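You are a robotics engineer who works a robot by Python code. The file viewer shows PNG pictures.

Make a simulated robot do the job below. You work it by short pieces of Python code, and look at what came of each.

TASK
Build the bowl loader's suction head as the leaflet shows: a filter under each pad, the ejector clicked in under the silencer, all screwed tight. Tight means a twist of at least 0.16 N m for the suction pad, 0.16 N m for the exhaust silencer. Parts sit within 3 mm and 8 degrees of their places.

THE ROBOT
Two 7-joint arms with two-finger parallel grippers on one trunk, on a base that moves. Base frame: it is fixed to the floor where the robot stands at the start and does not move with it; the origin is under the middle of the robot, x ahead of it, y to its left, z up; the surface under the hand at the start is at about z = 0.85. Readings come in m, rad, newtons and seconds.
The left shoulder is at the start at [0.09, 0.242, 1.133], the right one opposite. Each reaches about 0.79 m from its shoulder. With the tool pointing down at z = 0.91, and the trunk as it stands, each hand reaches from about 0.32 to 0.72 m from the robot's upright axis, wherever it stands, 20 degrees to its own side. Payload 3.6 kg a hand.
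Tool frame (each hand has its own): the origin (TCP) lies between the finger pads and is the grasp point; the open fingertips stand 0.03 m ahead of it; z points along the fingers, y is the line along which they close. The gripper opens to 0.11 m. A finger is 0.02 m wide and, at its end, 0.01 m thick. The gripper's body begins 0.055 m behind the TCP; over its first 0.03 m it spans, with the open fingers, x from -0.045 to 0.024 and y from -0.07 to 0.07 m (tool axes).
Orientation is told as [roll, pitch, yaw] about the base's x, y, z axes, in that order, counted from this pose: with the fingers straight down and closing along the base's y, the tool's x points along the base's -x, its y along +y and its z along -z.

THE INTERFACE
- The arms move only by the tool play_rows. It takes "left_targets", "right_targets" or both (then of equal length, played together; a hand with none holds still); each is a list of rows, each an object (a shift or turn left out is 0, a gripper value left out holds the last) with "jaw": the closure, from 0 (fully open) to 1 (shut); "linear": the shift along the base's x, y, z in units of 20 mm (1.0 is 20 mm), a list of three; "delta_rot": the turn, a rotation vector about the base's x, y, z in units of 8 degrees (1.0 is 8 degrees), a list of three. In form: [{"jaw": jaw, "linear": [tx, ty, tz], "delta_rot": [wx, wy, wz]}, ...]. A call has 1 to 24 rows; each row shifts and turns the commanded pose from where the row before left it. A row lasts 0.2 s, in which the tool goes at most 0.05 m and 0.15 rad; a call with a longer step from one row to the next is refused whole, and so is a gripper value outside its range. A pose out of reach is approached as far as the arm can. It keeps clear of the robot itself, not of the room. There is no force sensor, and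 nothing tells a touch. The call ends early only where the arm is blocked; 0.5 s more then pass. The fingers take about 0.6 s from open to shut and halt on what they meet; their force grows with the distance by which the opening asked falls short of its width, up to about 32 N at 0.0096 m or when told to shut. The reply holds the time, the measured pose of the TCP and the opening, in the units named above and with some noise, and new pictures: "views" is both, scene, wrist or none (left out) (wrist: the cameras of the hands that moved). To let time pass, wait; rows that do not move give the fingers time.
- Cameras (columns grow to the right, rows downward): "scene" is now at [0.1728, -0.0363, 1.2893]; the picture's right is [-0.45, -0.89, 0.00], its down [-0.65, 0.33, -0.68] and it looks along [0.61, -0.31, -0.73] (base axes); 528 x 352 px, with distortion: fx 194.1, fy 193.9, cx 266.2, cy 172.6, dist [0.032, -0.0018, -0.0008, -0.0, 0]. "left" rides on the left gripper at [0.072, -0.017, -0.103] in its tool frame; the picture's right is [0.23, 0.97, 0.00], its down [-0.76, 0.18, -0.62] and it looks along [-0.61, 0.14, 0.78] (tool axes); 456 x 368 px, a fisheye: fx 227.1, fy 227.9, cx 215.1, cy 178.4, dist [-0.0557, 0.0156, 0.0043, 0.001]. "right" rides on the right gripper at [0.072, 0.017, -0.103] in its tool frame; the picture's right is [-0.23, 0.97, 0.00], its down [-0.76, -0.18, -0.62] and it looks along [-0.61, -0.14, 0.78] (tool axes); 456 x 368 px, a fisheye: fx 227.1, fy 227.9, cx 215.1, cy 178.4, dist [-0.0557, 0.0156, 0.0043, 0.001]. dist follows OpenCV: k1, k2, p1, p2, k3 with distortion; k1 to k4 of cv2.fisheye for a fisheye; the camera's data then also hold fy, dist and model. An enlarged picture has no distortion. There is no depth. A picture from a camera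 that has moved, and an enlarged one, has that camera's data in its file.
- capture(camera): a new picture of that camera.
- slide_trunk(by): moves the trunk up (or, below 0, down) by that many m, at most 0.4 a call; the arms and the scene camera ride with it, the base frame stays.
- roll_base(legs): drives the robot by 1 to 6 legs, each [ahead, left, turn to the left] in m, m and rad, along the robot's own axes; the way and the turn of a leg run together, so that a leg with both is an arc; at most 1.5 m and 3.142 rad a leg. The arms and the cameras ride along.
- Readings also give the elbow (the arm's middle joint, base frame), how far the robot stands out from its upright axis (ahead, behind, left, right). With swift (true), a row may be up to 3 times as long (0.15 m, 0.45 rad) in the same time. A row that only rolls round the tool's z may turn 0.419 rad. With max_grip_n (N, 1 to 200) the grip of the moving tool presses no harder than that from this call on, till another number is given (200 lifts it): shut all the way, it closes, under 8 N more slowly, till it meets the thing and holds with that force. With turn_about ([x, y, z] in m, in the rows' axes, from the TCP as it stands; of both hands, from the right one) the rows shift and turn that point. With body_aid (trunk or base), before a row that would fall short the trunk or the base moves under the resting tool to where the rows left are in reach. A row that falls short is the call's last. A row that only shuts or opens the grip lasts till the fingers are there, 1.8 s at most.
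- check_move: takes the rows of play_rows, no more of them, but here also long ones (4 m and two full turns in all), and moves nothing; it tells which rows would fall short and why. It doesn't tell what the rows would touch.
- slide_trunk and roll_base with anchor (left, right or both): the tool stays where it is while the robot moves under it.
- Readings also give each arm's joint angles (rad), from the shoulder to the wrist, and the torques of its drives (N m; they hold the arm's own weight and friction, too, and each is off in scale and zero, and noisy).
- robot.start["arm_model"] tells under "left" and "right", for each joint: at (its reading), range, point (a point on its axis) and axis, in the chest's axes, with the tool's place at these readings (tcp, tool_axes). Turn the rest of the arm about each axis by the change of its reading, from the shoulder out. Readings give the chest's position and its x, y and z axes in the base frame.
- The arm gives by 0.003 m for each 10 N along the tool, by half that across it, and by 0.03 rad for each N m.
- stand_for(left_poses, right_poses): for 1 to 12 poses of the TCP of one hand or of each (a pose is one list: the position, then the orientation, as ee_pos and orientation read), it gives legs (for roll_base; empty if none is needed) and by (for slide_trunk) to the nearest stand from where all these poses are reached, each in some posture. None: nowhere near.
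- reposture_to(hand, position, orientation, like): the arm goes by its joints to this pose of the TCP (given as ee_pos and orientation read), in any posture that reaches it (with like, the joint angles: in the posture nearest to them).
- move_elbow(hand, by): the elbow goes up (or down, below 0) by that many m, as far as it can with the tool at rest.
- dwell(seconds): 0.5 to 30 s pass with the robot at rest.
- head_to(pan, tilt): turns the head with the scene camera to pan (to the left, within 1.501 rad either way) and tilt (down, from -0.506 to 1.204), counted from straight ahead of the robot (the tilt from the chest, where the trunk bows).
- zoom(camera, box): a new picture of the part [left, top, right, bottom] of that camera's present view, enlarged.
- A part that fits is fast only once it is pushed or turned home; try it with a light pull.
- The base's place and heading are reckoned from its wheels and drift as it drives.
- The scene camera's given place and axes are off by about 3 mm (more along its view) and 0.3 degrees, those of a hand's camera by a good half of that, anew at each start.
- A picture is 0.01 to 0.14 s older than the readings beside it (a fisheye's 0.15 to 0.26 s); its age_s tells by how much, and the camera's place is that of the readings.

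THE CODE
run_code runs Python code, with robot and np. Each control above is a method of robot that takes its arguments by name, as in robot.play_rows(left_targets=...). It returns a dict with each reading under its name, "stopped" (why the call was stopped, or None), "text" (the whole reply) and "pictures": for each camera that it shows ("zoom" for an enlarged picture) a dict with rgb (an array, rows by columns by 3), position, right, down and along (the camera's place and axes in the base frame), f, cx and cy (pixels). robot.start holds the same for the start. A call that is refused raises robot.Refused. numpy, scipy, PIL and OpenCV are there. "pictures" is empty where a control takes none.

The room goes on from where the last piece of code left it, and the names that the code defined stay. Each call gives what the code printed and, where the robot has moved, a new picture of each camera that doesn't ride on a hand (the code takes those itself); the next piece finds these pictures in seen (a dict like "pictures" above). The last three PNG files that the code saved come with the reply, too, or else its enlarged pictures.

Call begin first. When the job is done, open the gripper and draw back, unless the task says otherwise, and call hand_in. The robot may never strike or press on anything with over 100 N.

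Request:
begin()

```text
The code runs in /workdir/runs/start0.
t: 0.0
left_ee_pos: [0.3279, 0.1183, 1.2169]
left_orientation: [-0.001, -0.001, 0.002]
left_opening: 0.1099
left_joint angles: [2.428, 0.581, -1.339, 1.962, -1.676, 2.349, -2.45]
left_joint torques: [11.07, -0.72, 5.4, -3.34, -0.06, 0.11, -0.01]
left_elbow: [0.3019, 0.3857, 1.3092]
right_ee_pos: [0.3438, -0.2272, 1.1152]
right_orientation: [-0.001, -0.001, 0.0]
right_opening: 0.1101
right_joint angles: [2.14, 1.002, -1.307, 2.271, -1.913, 2.368, -2.651]
right_joint torques: [10.16, -2.25, 5.2, -3.4, 0.04, 0.07, -0.06]
right_elbow: [0.2669, -0.4864, 1.2126]
trunk travel left (down, up): [-0.25, 0.513]
robot x, y, heading: [-0.0012, -0.0011, -0.006]
stands out: [0.399, 0.274, 0.455, 0.556]
chest position: [0.0715, -0.0003, 1.137]
chest axes: [[0.9805, 0.0, -0.1964], [0.0, 1.0, 0.0001], [0.1964, -0.0001, 0.9805]]
head pan, tilt: [-0.469, 0.815]
at 0 s; pictures: scene
```

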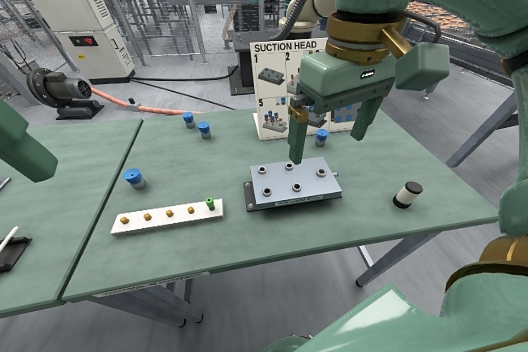

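```python
from PIL import Image
print(robot.start.keys())
print(robot.start['arm_model'])
r=robot.capture(camera='right'); print(r['text'])
Image.fromarray(r['pictures']['right']['rgb']).resize((912,736),Image.LANCZOS).save('r.png')
print({k:v for k,v in r['pictures']['right'].items() if k!='rgb'})
r=robot.capture(camera='left')
Image.fromarray(r['pictures']['left']['rgb']).resize((912,736),Image.LANCZOS).save('l.png')
z=robot.zoom(camera='scene',box=[220,20,400,150])
print({k:v for k,v in z['pictures']['zoom'].items() if k!='rgb'}, z['pictures']['zoom']['rgb'].shape)
Image.fromarray(z['pictures']['zoom']['rgb']).save('z.png')
```

```text
dict_keys(['stopped', 'text', 't', 'left_ee_pos', 'left_orientation', 'left_opening', 'left_joint angles', 'left_joint torques', 'left_elbow', 'right_ee_pos', 'right_orientation', 'right_opening', 'right_joint angles', 'right_joint torques', 'right_elbow', 'trunk travel left (down, up)', 'robot x, y, heading', 'stands out', 'chest position', 'chest axes', 'head pan, tilt', 'pictures', 'arm_model'])
{'left': {'at': [2.42828, 0.58137, -1.33779, 1.96245, -1.67552, 2.34869, -2.45114], 'range': [[-1.15192, 2.96706], [-0.40143, 2.56563], [-2.56563, 2.56563], [0.03491, 2.51327], [-2.86234, 2.86234], [-2.86234, 2.86234], [-3.00197, 3.00197]], 'point': [[0.0194, 0.1738, 0.0002], [0.0194, 0.2418, 0.0002], [0.0705, 0.2932, 0.0593], [0.195, 0.3894, 0.2136], [0.2073, 0.3066, 0.2619], [0.1981, 0.1184, 0.3151], [0.2089, 0.1184, 0.2612]], 'axis': [[0.0, -1.0, 0.0001], [-0.7565, 0.0, 0.654], [-0.5465, -0.5492, -0.6322], [0.819, -0.193, -0.5403], [0.0471, 0.9612, -0.2719], [0.4419, 0.6681, 0.5987], [-0.1962, -0.0002, 0.9806]], 'slides': [False, False, False, False, False, False, False], 'tcp': [0.2354, 0.1184, 0.1288], 'tool_axes': [[-0.9806, -0.001, -0.1962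], [-0.0011, 1.0, 0.0], [0.1962, 0.0002, -0.9806]]}, 'right': {'at': [2.1396, 1.00147, -1.30638, 2.2705, -1.91323, 2.36754, -2.65063], 'range': [[-1.15192, 2.96706], [-0.40143, 2.56563], [-2.56563, 2.56563], [0.03491, 2.51327], [-2.86234, 2.86234], [-2.86234, 2.86234], [-3.00197, 3.00197]], 'point': [[0.0194, -0.1736, 0.0002], [0.0194, -0.2416, 0.0002], [0.0619, -0.3205, 0.0274], [0.1769, -0.4893, 0.11], [0.2086, -0.4116, 0.1581], [0.2329, -0.2274, 0.22], [0.2437, -0.2274, 0.1661]], 'axis': [[0.0, -1.0, 0.0001], [0.539, -0.0001, -0.8423], [0.454, -0.8423, 0.2906], [-0.7057, -0.1408, 0.6944], [0.1238, 0.9405, 0.3165], [-0.302, 0.7636, -0.5707], [0.1965, -0.0001, -0.9805]], 'slides': [False, False, False, False, False, False, False], 'tcp': [0.2702, -0.2274, 0.0337], 'tool_axes': [[-0.9805, 0.0001, -0.1965], [0.0001, 1.0, 0.0], [0.1965, -0.0001, -0.9805]]}}
taken
{'position': array([ 0.2705, -0.2098,  1.222 ]), 'right': array([ 0.227 ,  0.9739, -0.0011]), 'down': array([ 0.7624, -0.177 ,  0.6224]), 'along': array([ 0.6059, -0.1422, -0.7827]), 'f': 227.1, 'cx': 215.1, 'cy': 178.4, 'fy': 227.9, 'dist': array([-0.0557,  0.0156,  0.0043,  0.001 ]), 'model': 'fisheye', 'age_s': 0.188}
{'position': array([ 0.1728, -0.0363,  1.2893]), 'right': array([-4.531e-01, -8.915e-01,  2.000e-04]), 'down': array([-0.6496,  0.33  , -0.6849]), 'along': array([ 0.6105, -0.3104, -0.7286]), 'f': 540.2, 'cx': 144.7, 'cy': 415.9, 'age_s': 0.021} (354, 528, 3)
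at 0 s; pictures: r.png, l.png, z.png
```

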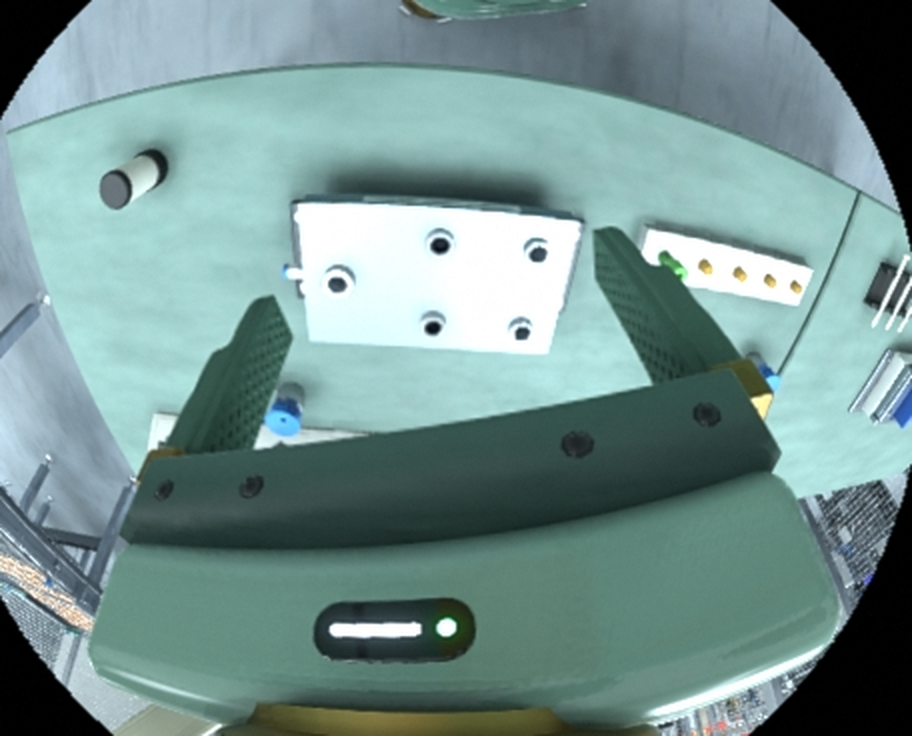

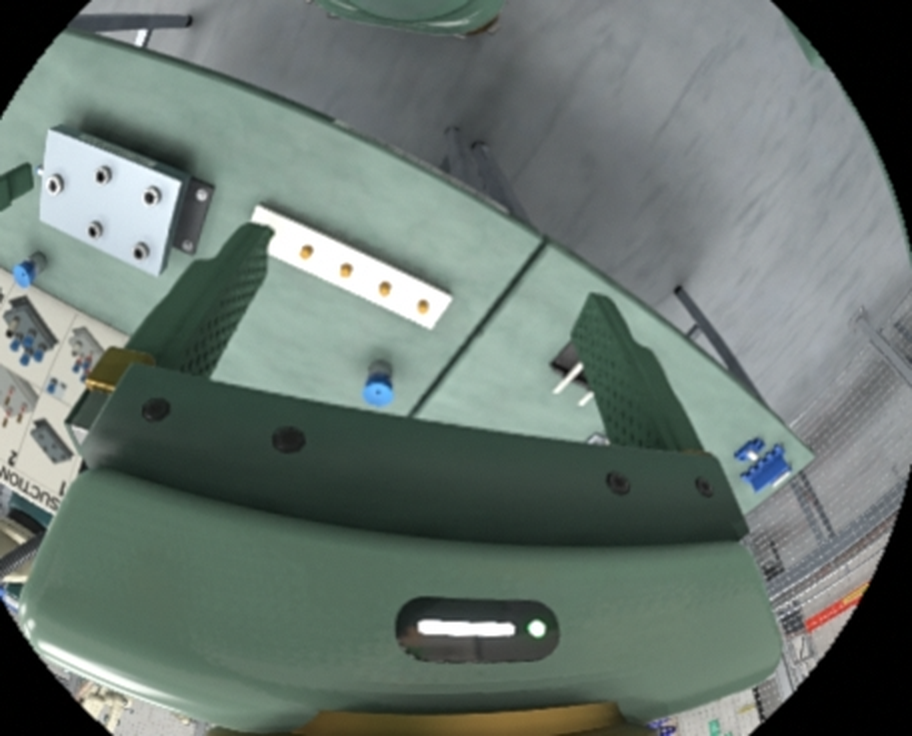

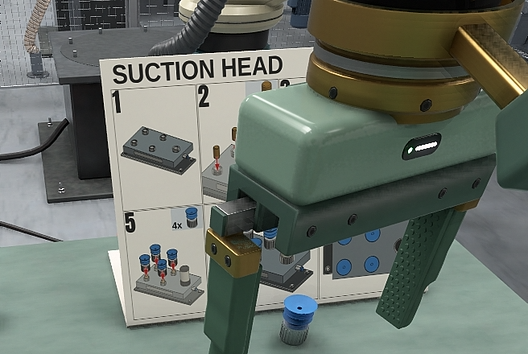

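```python
import cv2, time
from scipy.spatial.transform import Rotation as Rot
R0=np.diag([-1.,1,-1])
def Rof(o): return Rot.from_euler('xyz',o).as_matrix()@R0
def oof(R): return Rot.from_matrix(R@R0.T).as_euler('xyz')
S={'last':robot.start}
def upd(r):
    if 'right_ee_pos' in r: S['last']=r
    return r
def pose(h):
    r=S['last']; return np.array(r[h+'_ee_pos']),Rof(r[h+'_orientation'])
def rows_for(dp,rv,step=0.04,rstep=0.14,jaw=None,nmin=1):
    dp=np.array(dp,float); rv=np.array(rv,float)
    n=int(max(nmin,np.ceil(np.linalg.norm(dp)/step),np.ceil(np.linalg.norm(rv)/rstep)))
    rows=[{'linear':(dp/n/0.02).tolist(),'delta_rot':(rv/n/np.radians(8)).tolist()} for i in range(n)]
    if jaw is not None:
        for w in rows: w['jaw']=jaw
    return rows
def play(h,rows,**kw):
    for i in range(0,len(rows),24):
        r=upd(robot.play_rows(**{h+'_targets':rows[i:i+24]},**kw))
        if r['stopped']: print('STOPPED',r['stopped']); break
    return r
def show(h):
    r=S['last']; print(h,'t',r['t'],'p',np.round(r[h+'_ee_pos'],4),'o',np.round(r[h+'_orientation'],3),'open',r[h+'_opening'],'q',r[h+'_joint angles'])
def moveto(h,p=None,R=None,step=0.04,rstep=0.14,jaw=None,**kw):
    p0,Rc=pose(h)
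    dp=np.zeros(3) if p is None else np.array(p)-p0
    rv=np.zeros(3) if R is None else Rot.from_matrix(R@Rc.T).as_rotvec()
    return play(h,rows_for(dp,rv,step,rstep,jaw),**kw)
def save(pic,name,scale=1):
    im=Image.fromarray(pic['rgb'])
    if scale!=1: im=im.resize((int(im.width*scale),int(im.height*scale)),Image.LANCZOS)
    im.save(name)
def zoom(cam,box,name=None,scale=1):
    z=robot.zoom(camera=cam,box=[int(b) for b in box])['pictures']['zoom']
    if name: save(z,name,scale)
    return z
def cap(cam,name=None,scale=2):
    z=robot.capture(camera=cam)['pictures'][cam]
    if name: save(z,name,scale)
    return z
r=moveto('right',[0.30,-0.42,1.15]); print(r['text'])
z=zoom('scene',[240,30,372,145],'z.png',2); print(z['rgb'].shape)
```

```text
t: 1.4
left_ee_pos: [0.3279, 0.1186, 1.217]
left_orientation: [-0.001, 0.001, 0.002]
left_opening: 0.1099
left_joint angles: [2.423, 0.583, -1.339, 1.965, -1.676, 2.344, -2.449]
left_joint torques: [11.33, -1.38, 5.37, -3.46, -0.07, 0.09, 0.02]
left_elbow: [0.3051, 0.3888, 1.3062]
right_ee_pos: [0.3224, -0.3185, 1.1328]
right_orientation: [0.001, -0.001, 0.0]
right_opening: 0.1101
right_joint angles: [2.897, 1.283, -2.073, 2.264, -1.813, 2.321, -3.011]
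right_joint torques: [6.36, -8.77, 4.67, -4.04, 0.04, 0.08, -0.04]
right_elbow: [0.1487, -0.5332, 1.2301]
right hand out of reach, approached as far as the arm can: row 3 (row 3: joint 7 at its end (1 is at the shoulder); short by 0.006 m and 0.0 rad)
right joints allow a turn about the tool's z of: [6.109, 0.0]
trunk travel left (down, up): [-0.25, 0.513]
robot x, y, heading: [-0.0012, -0.0011, -0.006]
stands out: [0.389, 0.274, 0.456, 0.604]
chest position: [0.0712, -0.0007, 1.138]
chest axes: [[0.9809, 0.0001, -0.1945], [-0.0001, 1.0, 0.0], [0.1945, 0.0, 0.9809]]
head pan, tilt: [-0.469, 0.815]
(354, 528, 3)
at 1 s; pictures: scene, z.png
```

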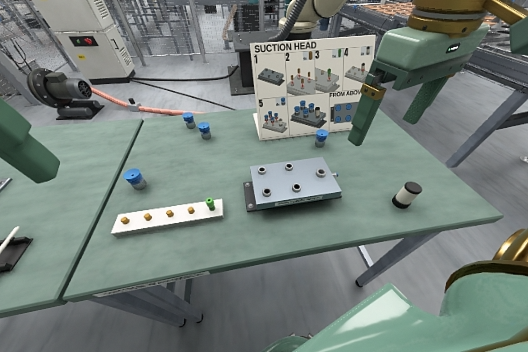

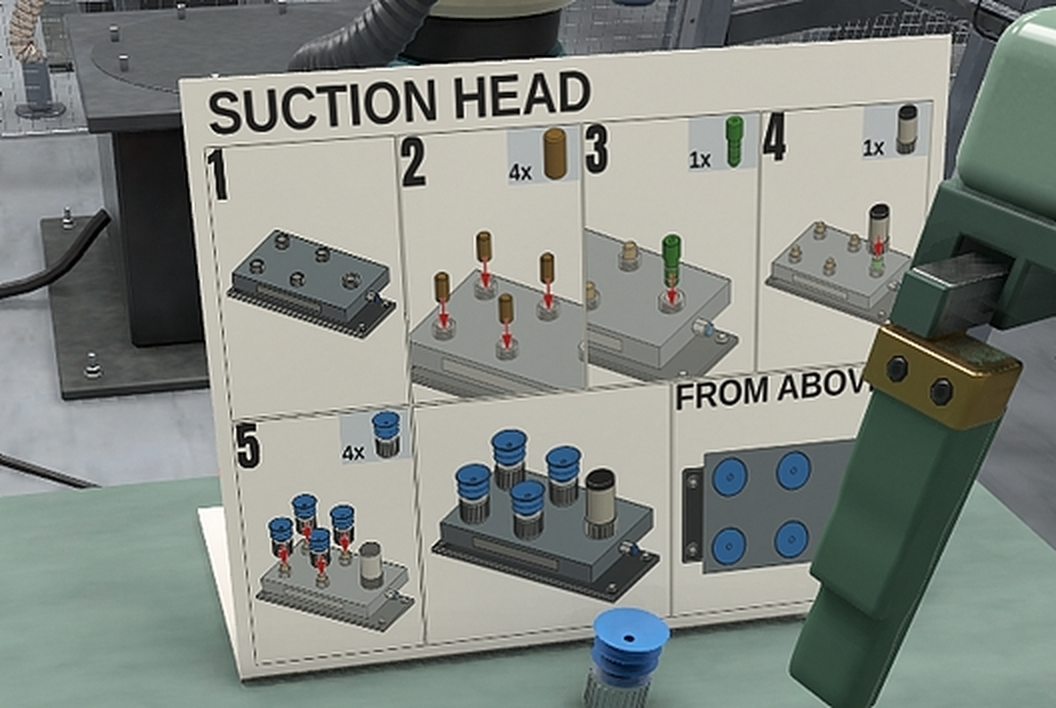

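```python
zoom('scene',[282,42,342,98],'z1.png',2)
zoom('scene',[325,42,375,92],'z2.png',2)
zoom('scene',[254,90,340,140],'z3.png',2)
```

```text
at 1 s; pictures: z1.png, z2.png, z3.png
```

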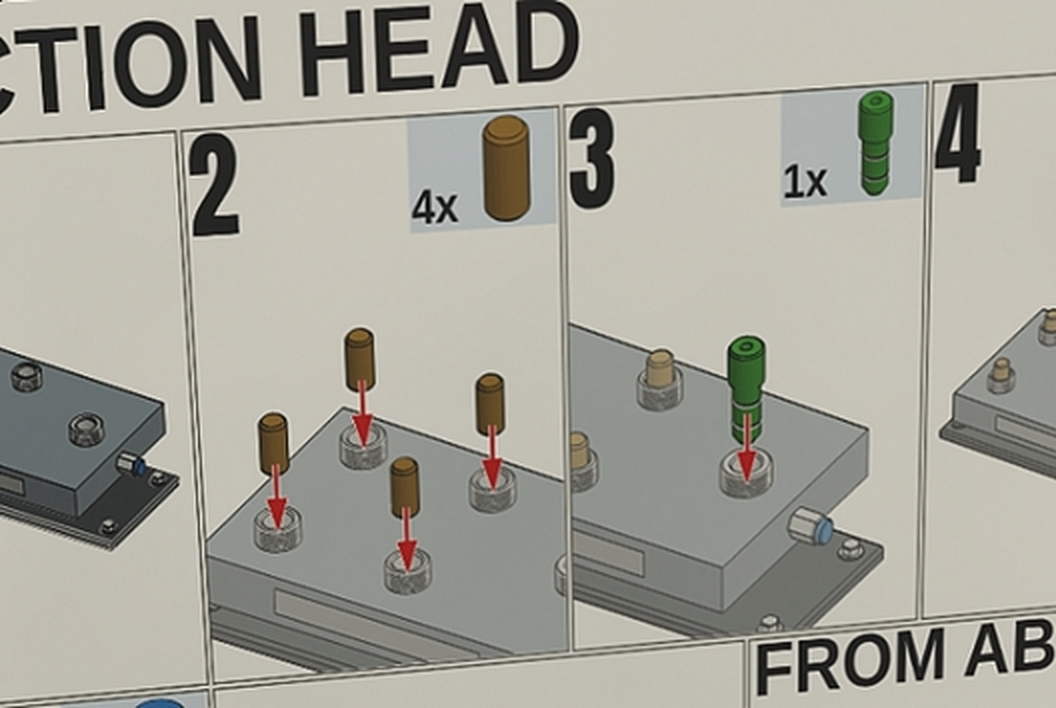

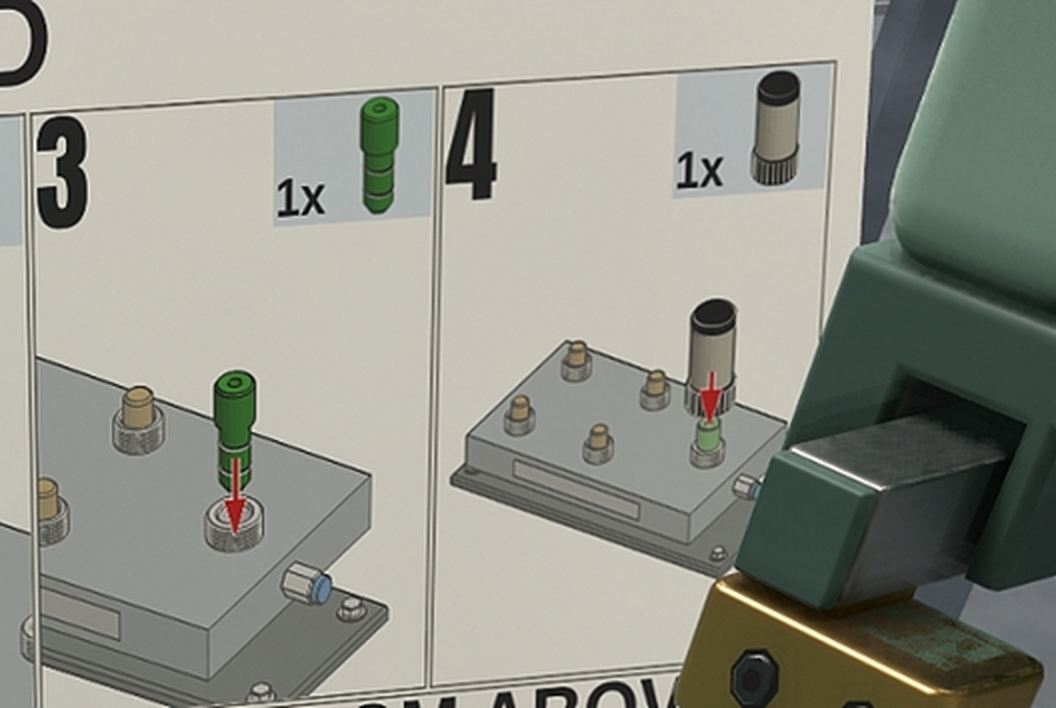

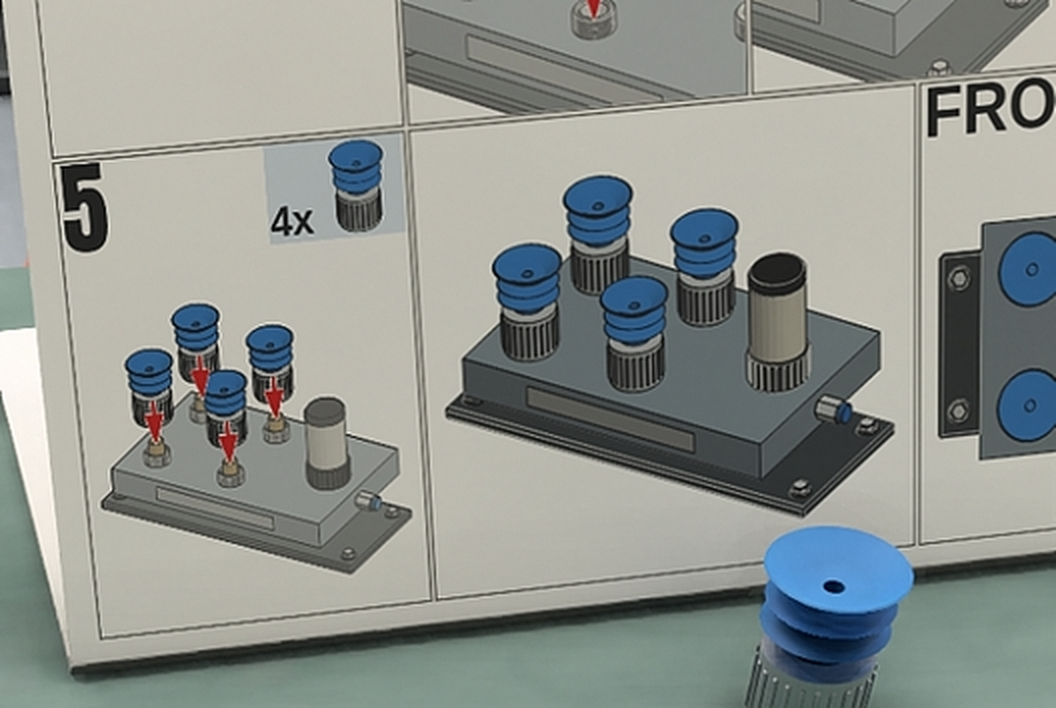

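```python
zoom('scene',[105,165,235,245],'z1.png',2)
zoom('scene',[238,145,348,220],'z2.png',2)
zoom('scene',[375,170,445,218],'z3.png',2)
```

```text
at 1 s; pictures: z1.png, z2.png, z3.png
```

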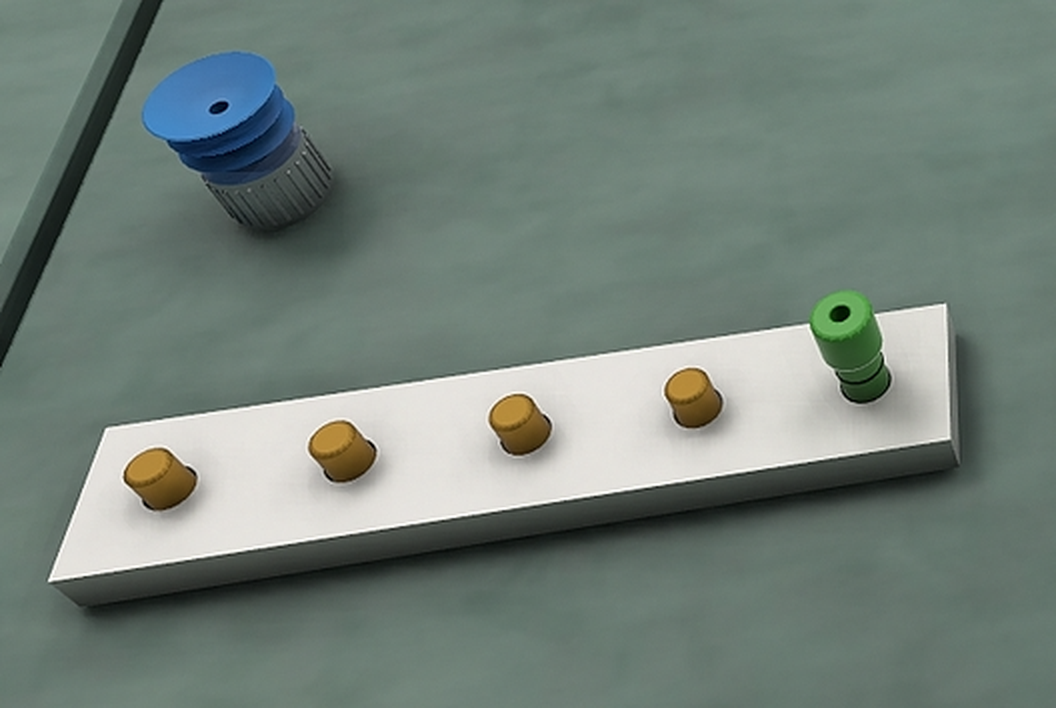

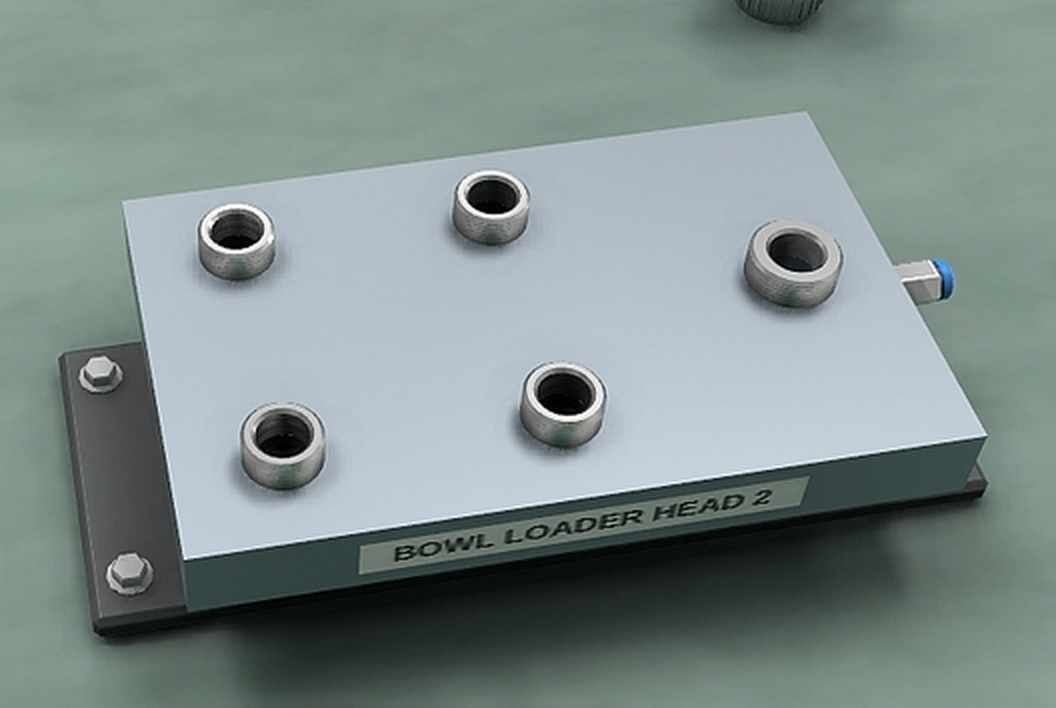

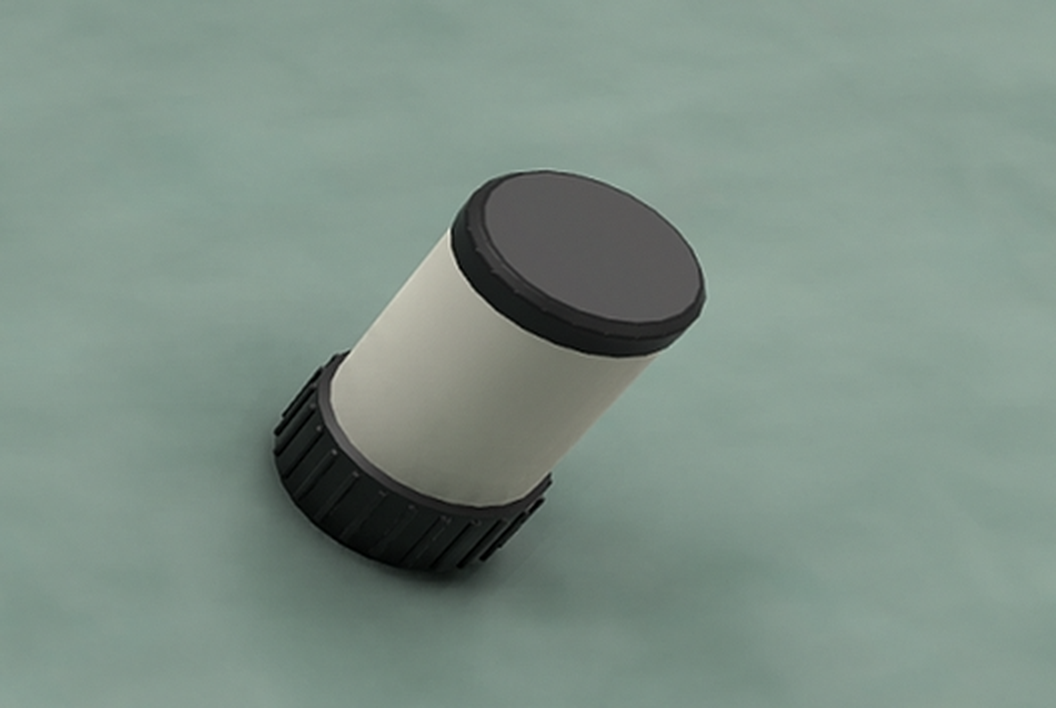

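```python
def camR(pic): return np.array([pic['right'],pic['down'],pic['along']],float).T
def Kof(pic): return np.array([[pic['f'],0,pic['cx']],[0,pic.get('fy',pic['f']),pic['cy']],[0,0,1.]])
def undist(pic,uv):
    uv=np.array(uv,float).reshape(-1,1,2); K=Kof(pic)
    if 'dist' in pic and pic.get('model')=='fisheye': n=cv2.fisheye.undistortPoints(uv,K,np.array(pic['dist'],float))
    elif 'dist' in pic: n=cv2.undistortPoints(uv,K,np.array(pic['dist'],float))
    else: n=(uv-[pic['cx'],pic['cy']])/pic['f']
    return n.reshape(-1,2)
def ray(pic,uv):
    n=undist(pic,uv)[0]; d=camR(pic)@np.array([n[0],n[1],1]); return np.array(pic['position'],float),d/np.linalg.norm(d)
def onz(pic,uv,z):
    o,d=ray(pic,uv); return o+d*(z-o[2])/d[2]
def proj(pic,P):
    P=np.array(P,float).reshape(-1,3); c=(P-pic['position'])@camR(pic); K=Kof(pic)
    if 'dist' in pic and pic.get('model')=='fisheye':
        r=np.hypot(c[:,0],c[:,1]); th=np.arctan2(r,c[:,2]); k=pic['dist']
        td=th*(1+k[0]*th**2+k[1]*th**4+k[2]*th**6+k[3]*th**8)
        return np.stack([K[0,0]*td*c[:,0]/r+K[0,2],K[1,1]*td*c[:,1]/r+K[1,2]],1)
    if 'dist' in pic: return cv2.projectPoints(c,np.zeros(3),np.zeros(3),K,np.array(pic['dist'],float))[0].reshape(-1,2)
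    return c[:,:2]/c[:,2:]*pic['f']+[pic['cx'],pic['cy']]
def tri(rays):
    A=np.zeros((3,3));b=np.zeros(3)
    for o,d in rays:
        M=np.eye(3)-np.outer(d,d);A+=M;b+=M@o
    p=np.linalg.solve(A,b); return p,[np.linalg.norm((np.eye(3)-np.outer(d,d))@(p-o)) for o,d in rays]
sc=cap('scene'); print({k:v for k,v in sc.items() if k!='rgb'})
for n,uv,z in [('f1',(123.5,218),.872),('f2',(146.5,215),.872),('f3',(168.5,211.5),.872),('f4',(190,208.5),.872),('ej',(209,200),.895),
 ('A',(262,169),.89),('B',(289,165.5),.89),('C',(267,190),.89),('D',(296.5,186),.89),('E',(321,171),.89),('sil',(402,202),.85),('p1',(138,184),.85),('p2',(191,126),.85),('p3',(207,136),.85),('p4',(320,144),.85),('leafL',(259,140),.85),('leafR',(352,131),.85)]:
    print(n,np.round(onz(sc,uv,z),3))
```

```text
{'position': array([ 0.1719, -0.0362,  1.2912]), 'right': array([-4.530e-01, -8.915e-01,  2.000e-04]), 'down': array([-0.6496,  0.3299, -0.6849]), 'along': array([ 0.6106, -0.3104, -0.7286]), 'f': 194.1, 'cx': 266.2, 'cy': 172.6, 'fy': 193.9, 'dist': array([ 0.032 , -0.0018, -0.0008, -0.    ,  0.    ]), 'model': 'radial', 'age_s': 0.049}
f1 [0.545 0.158 0.872]
f2 [0.529 0.109 0.872]
f3 [0.515 0.061 0.872]
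f4 [0.499 0.012 0.872]
ej [ 0.485 -0.037  0.895]
A [ 0.526 -0.203  0.89 ]
B [ 0.503 -0.28   0.89 ]
C [ 0.451 -0.181  0.89 ]
D [ 0.428 -0.257  0.89 ]
E [ 0.443 -0.349  0.89 ]
sil [ 0.279 -0.501  0.85 ]
p1 [0.67 0.13 0.85]
p2 [ 0.905 -0.072  0.85 ]
p3 [ 0.812 -0.111  0.85 ]
p4 [ 0.58  -0.461  0.85 ]
leafL [ 0.701 -0.275  0.85 ]
leafR [ 0.588 -0.62   0.85 ]
at 1 s; pictures: none, as the robot has not moved
```

```python
for uv in [(64,297),(280,256),(501,216),(140,113),(383,108)]: print(uv,np.round(onz(sc,uv,.85),3))
def P6(p,yaw): return list(map(float,p))+[0,0,float(yaw)]
ps=[P6([0.545,0.158,0.9],0),P6([0.545,0.158,0.98],0),P6([0.485,-0.037,0.9],-0.3),P6([0.526,-0.203,0.93],-0.3),P6([0.443,-0.349,0.93],-0.3),P6([0.428,-0.257,1.0],-0.3)]
r=robot.stand_for(right_poses=ps); print(r['text'])
r=robot.stand_for(right_poses=[P6([0.905,-0.072,0.9],0),P6([0.905,-0.072,1.0],0)]); print(r['text'])
r=robot.stand_for(left_poses=[P6([0.905,-0.072,0.9],0),P6([0.905,-0.072,1.0],0)]); print(r['text'])
p0,Rc=pose('right')
for tgt,yaw in [([0.545,0.158,0.9],0),([0.545,0.158,0.9],-0.3),([0.526,-0.203,0.93],-0.3),([0.428,-0.257,0.93],-0.3)]:
    rows=rows_for(np.array(tgt)-p0,[0,0,yaw],step=0.1)
    print(tgt,yaw,robot.check_move(right_targets=rows)['text'])
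r=robot.head_to(pan=-0.3,tilt=1.2); upd(r)
```

```text
(64, 297) [0.426 0.265 0.85 ]
(280, 256) [ 0.302 -0.136  0.85 ]
(501, 216) [ 0.144 -0.678  0.85 ]
(140, 113) [1.099 0.099 0.85 ]
(383, 108) [ 0.658 -0.866  0.85 ]
legs: [[0.075, 0.15, 0.0]]
by: 0.0
legs: [[0.225, 0.0, 0.0], [0.0, 0.0, 1.047]]
by: 0.1
legs: [[0.225, 0.0, 0.0], [0.0, 0.0, -1.047]]
by: 0.1
[0.545, 0.158, 0.9] 0 right hand would fall short: row 6 (row 6: joint 2 at its end (1 is at the shoulder); short by 0.021 m and 0.0 rad; the last pose is in reach with the trunk moved by -0.1 m; with body_aid the robot looks for a place from which the rows are in reach)
[0.545, 0.158, 0.9] -0.3 right hand would fall short: row 6 (row 6: joint 2 at its end (1 is at the shoulder); short by 0.021 m and 0.017 rad; the last pose is in reach with the trunk moved by -0.1 m; with body_aid the robot looks for a place from which the rows are in reach)
[0.526, -0.203, 0.93] -0.3 every row is in reach
[0.428, -0.257, 0.93] -0.3 every row is in reach
at 3 s; pictures: scene
```

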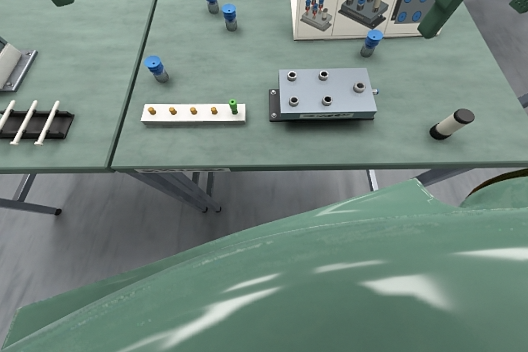

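```python
zoom('scene',[125,150,245,190],'z1.png',1.5)
r=play('left',rows_for([0.08,0.1,-0.05],[0,0,2.6])); show('left'); print(r['text'])
L1=cap('left','l.png')
```

```text
left t 7.0 p [0.4085 0.2207 1.1672] o [-1.0e-03 -1.0e-03  2.6e+00] open 0.1099 q [2.229, 0.852, -1.382, 1.937, -2.063, 2.519, -0.328]
t: 7.0
left_ee_pos: [0.4085, 0.2207, 1.1672]
left_orientation: [-0.001, -0.001, 2.6]
left_opening: 0.1099
left_joint angles: [2.229, 0.852, -1.382, 1.937, -2.063, 2.519, -0.328]
left_joint torques: [12.13, -3.07, 6.58, -2.17, -0.04, 0.03, 0.02]
left_elbow: [0.2889, 0.4572, 1.2389]
right_ee_pos: [0.3223, -0.3185, 1.1326]
right_orientation: [-0.001, -0.001, 0.0]
right_opening: 0.1101
right_joint angles: [2.896, 1.281, -2.068, 2.264, -1.817, 2.325, -3.011]
right_joint torques: [6.81, -8.53, 4.56, -3.2, 0.03, 0.12, -0.05]
right_elbow: [0.1511, -0.5309, 1.2288]
left joints allow a turn about the tool's z of: [2.793, -3.491]
trunk travel left (down, up): [-0.25, 0.513]
robot x, y, heading: [-0.0012, -0.0011, -0.006]
stands out: [0.504, 0.274, 0.526, 0.604]
chest position: [0.0714, -0.0008, 1.1375]
chest axes: [[0.9808, 0.0, -0.195], [0.0, 1.0, 0.0001], [0.195, -0.0001, 0.9808]]
head pan, tilt: [-0.3, 1.199]
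at 7 s; pictures: scene, z1.png, l.png
```

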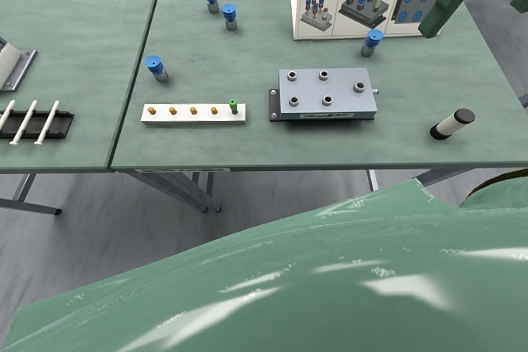

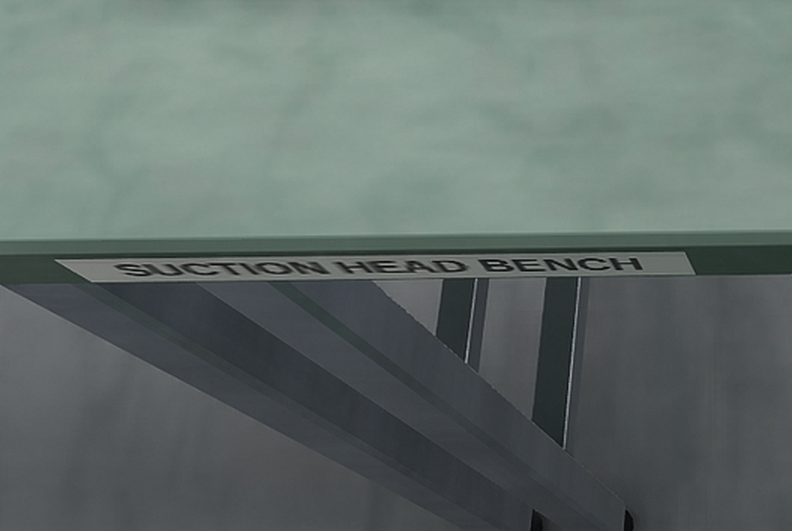

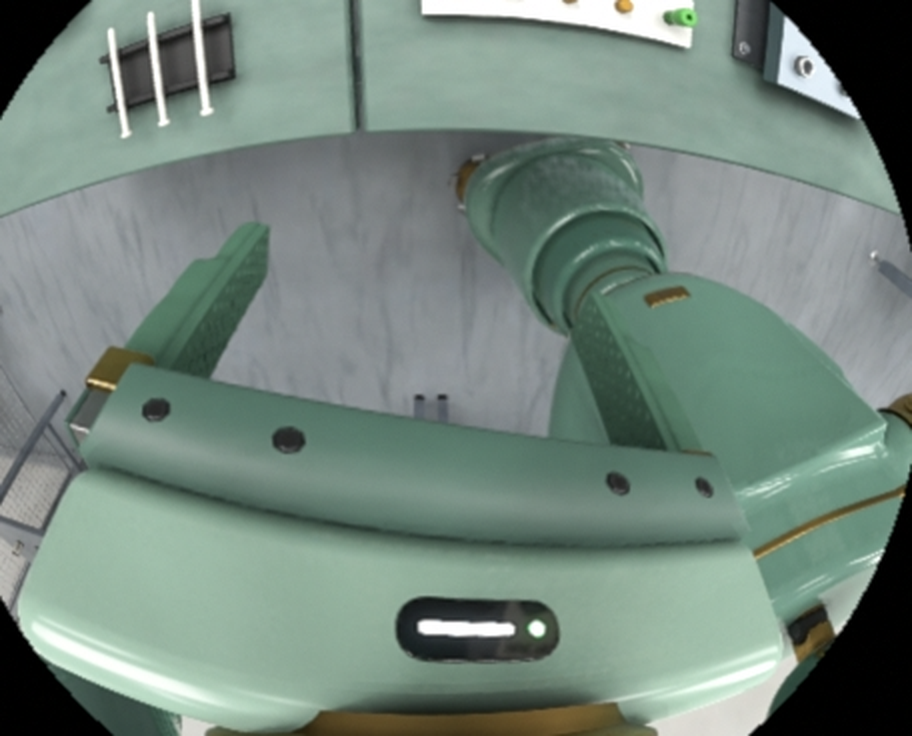

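```python
sc=cap('scene')
U=np.array([0.958,-0.287,0]);V=np.array([0.287,0.958,0])
for uv,z in [((204,210),0),((218,210),0),((209,196),0.1),((375,190),0.1),((58,212),0)]:
    p=onz(sc,uv,z); print(uv,np.round(p,3),round(p@U,3),round(p@V,3))
for uv in [(668/2,295/2),(620/2,275/2),(700/2,275/2)]:
    o,d=ray(L1,uv); t=-o[1]/d[1]; print(uv,np.round(o+d*t,3))
r=play('left',rows_for([-0.08,0.05,0.05],[0,0,-2.0])); show('left')
r=upd(robot.roll_base(legs=[[0,0,-0.285],[0.03,0.2,0]])); print(r['text'])
r=upd(robot.head_to(pan=-0.2,tilt=0.8))
```

```text
(204, 210) [0.496 0.299 0.   ] 0.389 0.429
(218, 210) [0.469 0.213 0.   ] 0.388 0.339
(209, 196) [0.544 0.229 0.1  ] 0.456 0.376
(375, 190) [ 0.279 -0.757  0.1  ] 0.485 -0.646
(58, 212) [0.758 1.166 0.   ] 0.391 1.334
(334.0, 147.5) [0.161 0.    0.848]
(310.0, 137.5) [0.078 0.    0.654]
(350.0, 137.5) [0.236 0.    0.929]
left t 10.4 p [0.3277 0.2687 1.2169] o [-0.004  0.002  0.597] open 0.1099 q [2.67, 1.044, -1.63, 2.049, -1.836, 2.573, -2.431]
t: 13.3
left_ee_pos: [0.4752, 0.3507, 1.2169]
left_orientation: [-0.002, 0.002, 0.315]
left_opening: 0.1099
left_joint angles: [2.67, 1.042, -1.632, 2.049, -1.838, 2.576, -2.428]
left_joint torques: [9.08, -5.62, 5.04, -3.32, -0.02, 0.16, -0.05]
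left_elbow: [0.4232, 0.6017, 1.2746]
right_ee_pos: [0.3039, -0.2111, 1.1326]
right_orientation: [0.0, 0.002, -0.287]
right_opening: 0.1101
right_joint angles: [2.896, 1.281, -2.068, 2.264, -1.817, 2.325, -3.011]
right_joint torques: [7.31, -8.49, 4.93, -3.45, 0.04, 0.1, -0.05]
right_elbow: [0.0796, -0.3682, 1.2328]
trunk travel left (down, up): [-0.251, 0.512]
robot x, y, heading: [0.0818, 0.1825, -0.287]
stands out: [0.379, 0.308, 0.563, 0.603]
chest position: [0.1532, 0.1657, 1.1383]
chest axes: [[0.9406, -0.2778, -0.1953], [0.2831, 0.9591, -0.0007], [0.1875, -0.0547, 0.9807]]
head pan, tilt: [-0.3, 1.199]
at 15 s; pictures: scene
```

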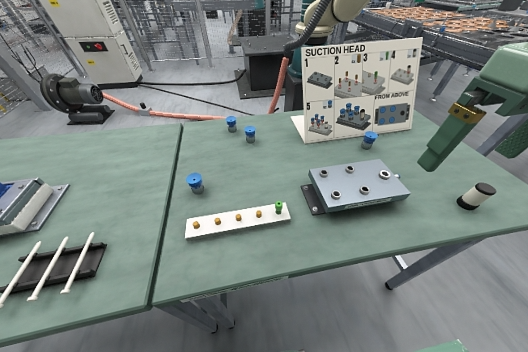

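```python
sc=cap('scene')
zoom('scene',[365,95,420,135],'z1.png',1.5)
def Ryaw(y): return Rof([0,0,y])
def yawof(h): return S['last'][h+'_orientation'][2]
p0,Rc=pose('right')
r=play('right',rows_for(np.array([0.47,-0.24,1.02])-p0,[0,0,-0.2])); show('right'); print(r['text'])
c=cap('right','r.png'); print({k:v for k,v in c.items() if k!='rgb'})
```

```text
right t 16.3 p [ 0.469  -0.2399  1.0198] o [ 0.004  0.004 -0.484] open 0.1101 q [2.253, 0.976, -1.974, 1.838, -1.881, 1.829, -2.719]
t: 16.3
left_ee_pos: [0.4746, 0.3491, 1.2156]
left_orientation: [-0.002, 0.0, 0.315]
left_opening: 0.1099
left_joint angles: [2.662, 1.044, -1.63, 2.054, -1.836, 2.567, -2.421]
left_joint torques: [7.96, -5.12, 5.13, -3.07, -0.04, 0.09, 0.03]
left_elbow: [0.4197, 0.6037, 1.2758]
right_ee_pos: [0.469, -0.2399, 1.0198]
right_orientation: [0.004, 0.004, -0.484]
right_opening: 0.1101
right_joint angles: [2.253, 0.976, -1.974, 1.838, -1.881, 1.829, -2.719]
right_joint torques: [13.49, -3.11, 6.69, -1.9, -0.02, 0.0, -0.04]
right_elbow: [0.2075, -0.3558, 1.217]
right joints allow a turn about the tool's z of: [6.283, -0.175]
trunk travel left (down, up): [-0.251, 0.512]
robot x, y, heading: [0.0815, 0.1821, -0.289]
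stands out: [0.541, 0.308, 0.562, 0.559]
chest position: [0.1502, 0.1646, 1.141]
chest axes: [[0.9411, -0.2781, -0.1922], [0.2834, 0.959, 0.0], [0.1843, -0.0545, 0.9813]]
head pan, tilt: [-0.202, 0.801]
{'position': array([ 0.4126, -0.1902,  1.1241]), 'right': array([0.6563, 0.7545, 0.0012]), 'down': array([ 0.5913, -0.5153,  0.6203]), 'along': array([ 0.4687, -0.4064, -0.7843]), 'f': 227.1, 'cx': 215.1, 'cy': 178.4, 'fy': 227.9, 'dist': array([-0.0557,  0.0156,  0.0043,  0.001 ]), 'model': 'fisheye', 'age_s': 0.177}
at 16 s; pictures: scene, z1.png, r.png
```

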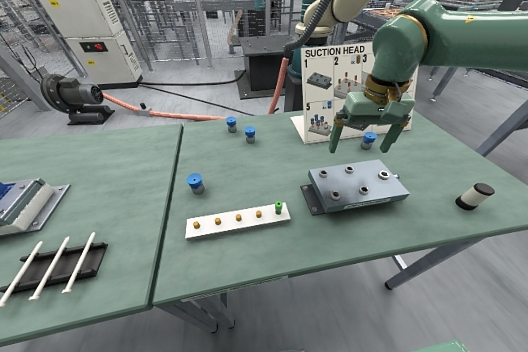

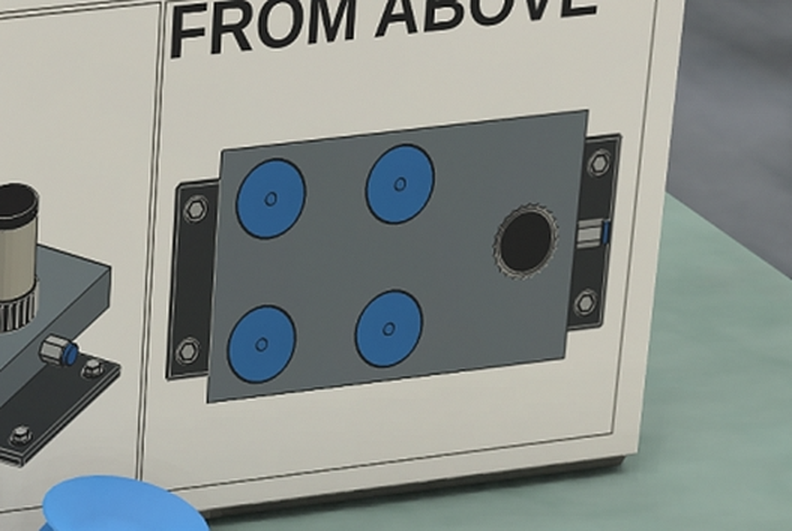

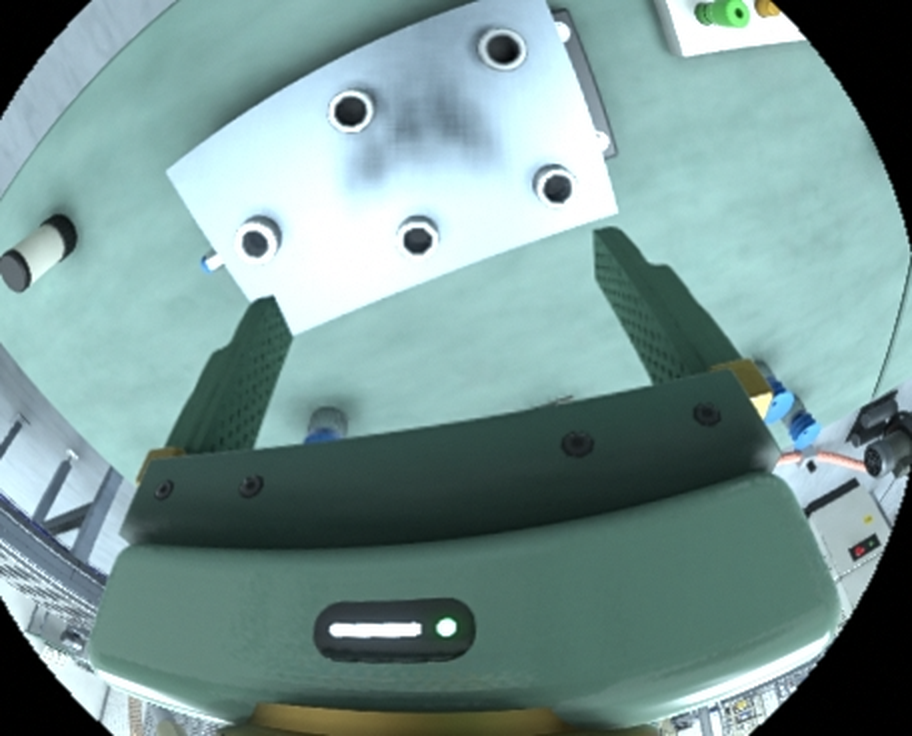

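```python
def zoomat(cam,base,P,w=76,name=None):
    uv=proj(base,P)[0]; H,W=base['rgb'].shape[:2]; h=w*H/W
    l=np.clip(uv[0]-w/2,0,W-w); t=np.clip(uv[1]-h/2,0,H-h)
    return zoom(cam,[l,t,l+w,t+h],name)
def rect(pic,c,half=0.02,res=0.0001):
    n=int(round(2*half/res)); g=(np.arange(n)-(n-1)/2)*res
    X=c[0]-g[:,None]+0*g[None,:]; Y=c[1]-g[None,:]+0*g[:,None]
    uv=proj(pic,np.stack([X.ravel(),Y.ravel(),np.full(X.size,c[2])],1)).reshape(n,n,2).astype(np.float32)
    return cv2.remap(pic['rgb'],uv[...,0],uv[...,1],cv2.INTER_CUBIC)
def tile(ims,name,cols=3):
    h=max(i.shape[0] for i in ims); w=max(i.shape[1] for i in ims); rws=(len(ims)+cols-1)//cols
    o=np.zeros((h*rws,w*cols,3),np.uint8)
    for k,i in enumerate(ims): o[k//cols*h:k//cols*h+i.shape[0],k%cols*w:k%cols*w+i.shape[1]]=i
    Image.fromarray(o).save(name)
PT={n:onz(c,np.array(uv)/2,0.89) for n,uv in dict(A=(553,186),B=(417,237),C=(502,49),D=(350,111),E=(258,241)).items()}
print(PT)
zs={n:zoomat('right',c,p) for n,p in PT.items()}
for n,z in zs.items(): print(n,{k:v for k,v in z.items() if k!='rgb'},z['rgb'].shape)
tile([z['rgb'] for z in zs.values()],'z1.png')
tile([rect(zs[n],PT[n]) for n in PT],'z2.png')
for i in range(5):
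    r=upd(robot.dwell(seconds=0.5)); print(r['right_ee_pos'],r['right_orientation'],r['right_joint torques'],r['robot x, y, heading'])
```

```text
{'A': array([ 0.50745018, -0.18404003,  0.89      ]), 'B': array([ 0.48374425, -0.26144044,  0.89      ]), 'C': array([ 0.43096019, -0.15913556,  0.89      ]), 'D': array([ 0.40657978, -0.2383806 ,  0.89      ]), 'E': array([ 0.42088403, -0.33103646,  0.89      ])}
A {'position': array([ 0.4126, -0.1902,  1.1241]), 'right': array([0.6563, 0.7545, 0.0012]), 'down': array([ 0.5913, -0.5153,  0.6203]), 'along': array([ 0.4687, -0.4064, -0.7843]), 'f': 1064.6, 'cx': -110.5, 'cy': 693.0, 'age_s': 0.177} (456, 456, 3)
B {'position': array([ 0.4126, -0.1902,  1.1241]), 'right': array([0.6563, 0.7545, 0.0012]), 'down': array([ 0.5913, -0.5153,  0.6203]), 'along': array([ 0.4687, -0.4064, -0.7843]), 'f': 1259.0, 'cx': 271.3, 'cy': 583.7, 'age_s': 0.177} (456, 456, 3)
C {'position': array([ 0.4126, -0.1902,  1.1241]), 'right': array([0.6563, 0.7545, 0.0012]), 'down': array([ 0.5913, -0.5153,  0.6203]), 'along': array([ 0.4687, -0.4064, -0.7843]), 'f': 860.1, 'cx': 35.4, 'cy': 951.3, 'age_s': 0.177} (456, 456, 3)
D {'position': array([ 0.4126, -0.1902,  1.1241]), 'right': array([0.6563, 0.7545, 0.0012]), 'down': array([ 0.5913, -0.5153,  0.6203]), 'along': array([ 0.4687, -0.4064, -0.7843]), 'f': 1012.6, 'cx': 460.1, 'cy': 894.9, 'age_s': 0.177} (456, 456, 3)
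E {'position': array([ 0.4126, -0.1902,  1.1241]), 'right': array([0.6563, 0.7545, 0.0012]), 'down': array([ 0.5913, -0.5153,  0.6203]), 'along': array([ 0.4687, -0.4064, -0.7843]), 'f': 1011.2, 'cx': 675.1, 'cy': 532.6, 'age_s': 0.177} (456, 456, 3)
[0.4693, -0.2397, 1.0196] [0.004, 0.001, -0.485] [13.27, -3.25, 6.5, -2.04, 0.02, 0.05, -0.02] [0.0816, 0.1821, -0.289]
[0.4693, -0.2397, 1.0196] [0.004, 0.001, -0.486] [13.06, -3.55, 6.69, -1.83, 0.01, 0.04, -0.02] [0.0816, 0.1821, -0.289]
[0.4693, -0.2397, 1.0196] [0.004, 0.001, -0.486] [13.14, -3.82, 6.69, -2.12, 0.05, 0.12, -0.04] [0.0816, 0.1821, -0.289]
[0.4693, -0.2397, 1.0196] [0.004, 0.001, -0.486] [13.37, -3.47, 6.5, -1.99, -0.08, 0.04, -0.06] [0.0816, 0.1821, -0.289]
[0.4693, -0.2397, 1.0196] [0.004, 0.001, -0.486] [13.14, -3.18, 6.58, -1.87, 0.08, 0.02, -0.03] [0.0816, 0.1821, -0.289]
at 19 s; pictures: scene, z1.png, z2.png
```

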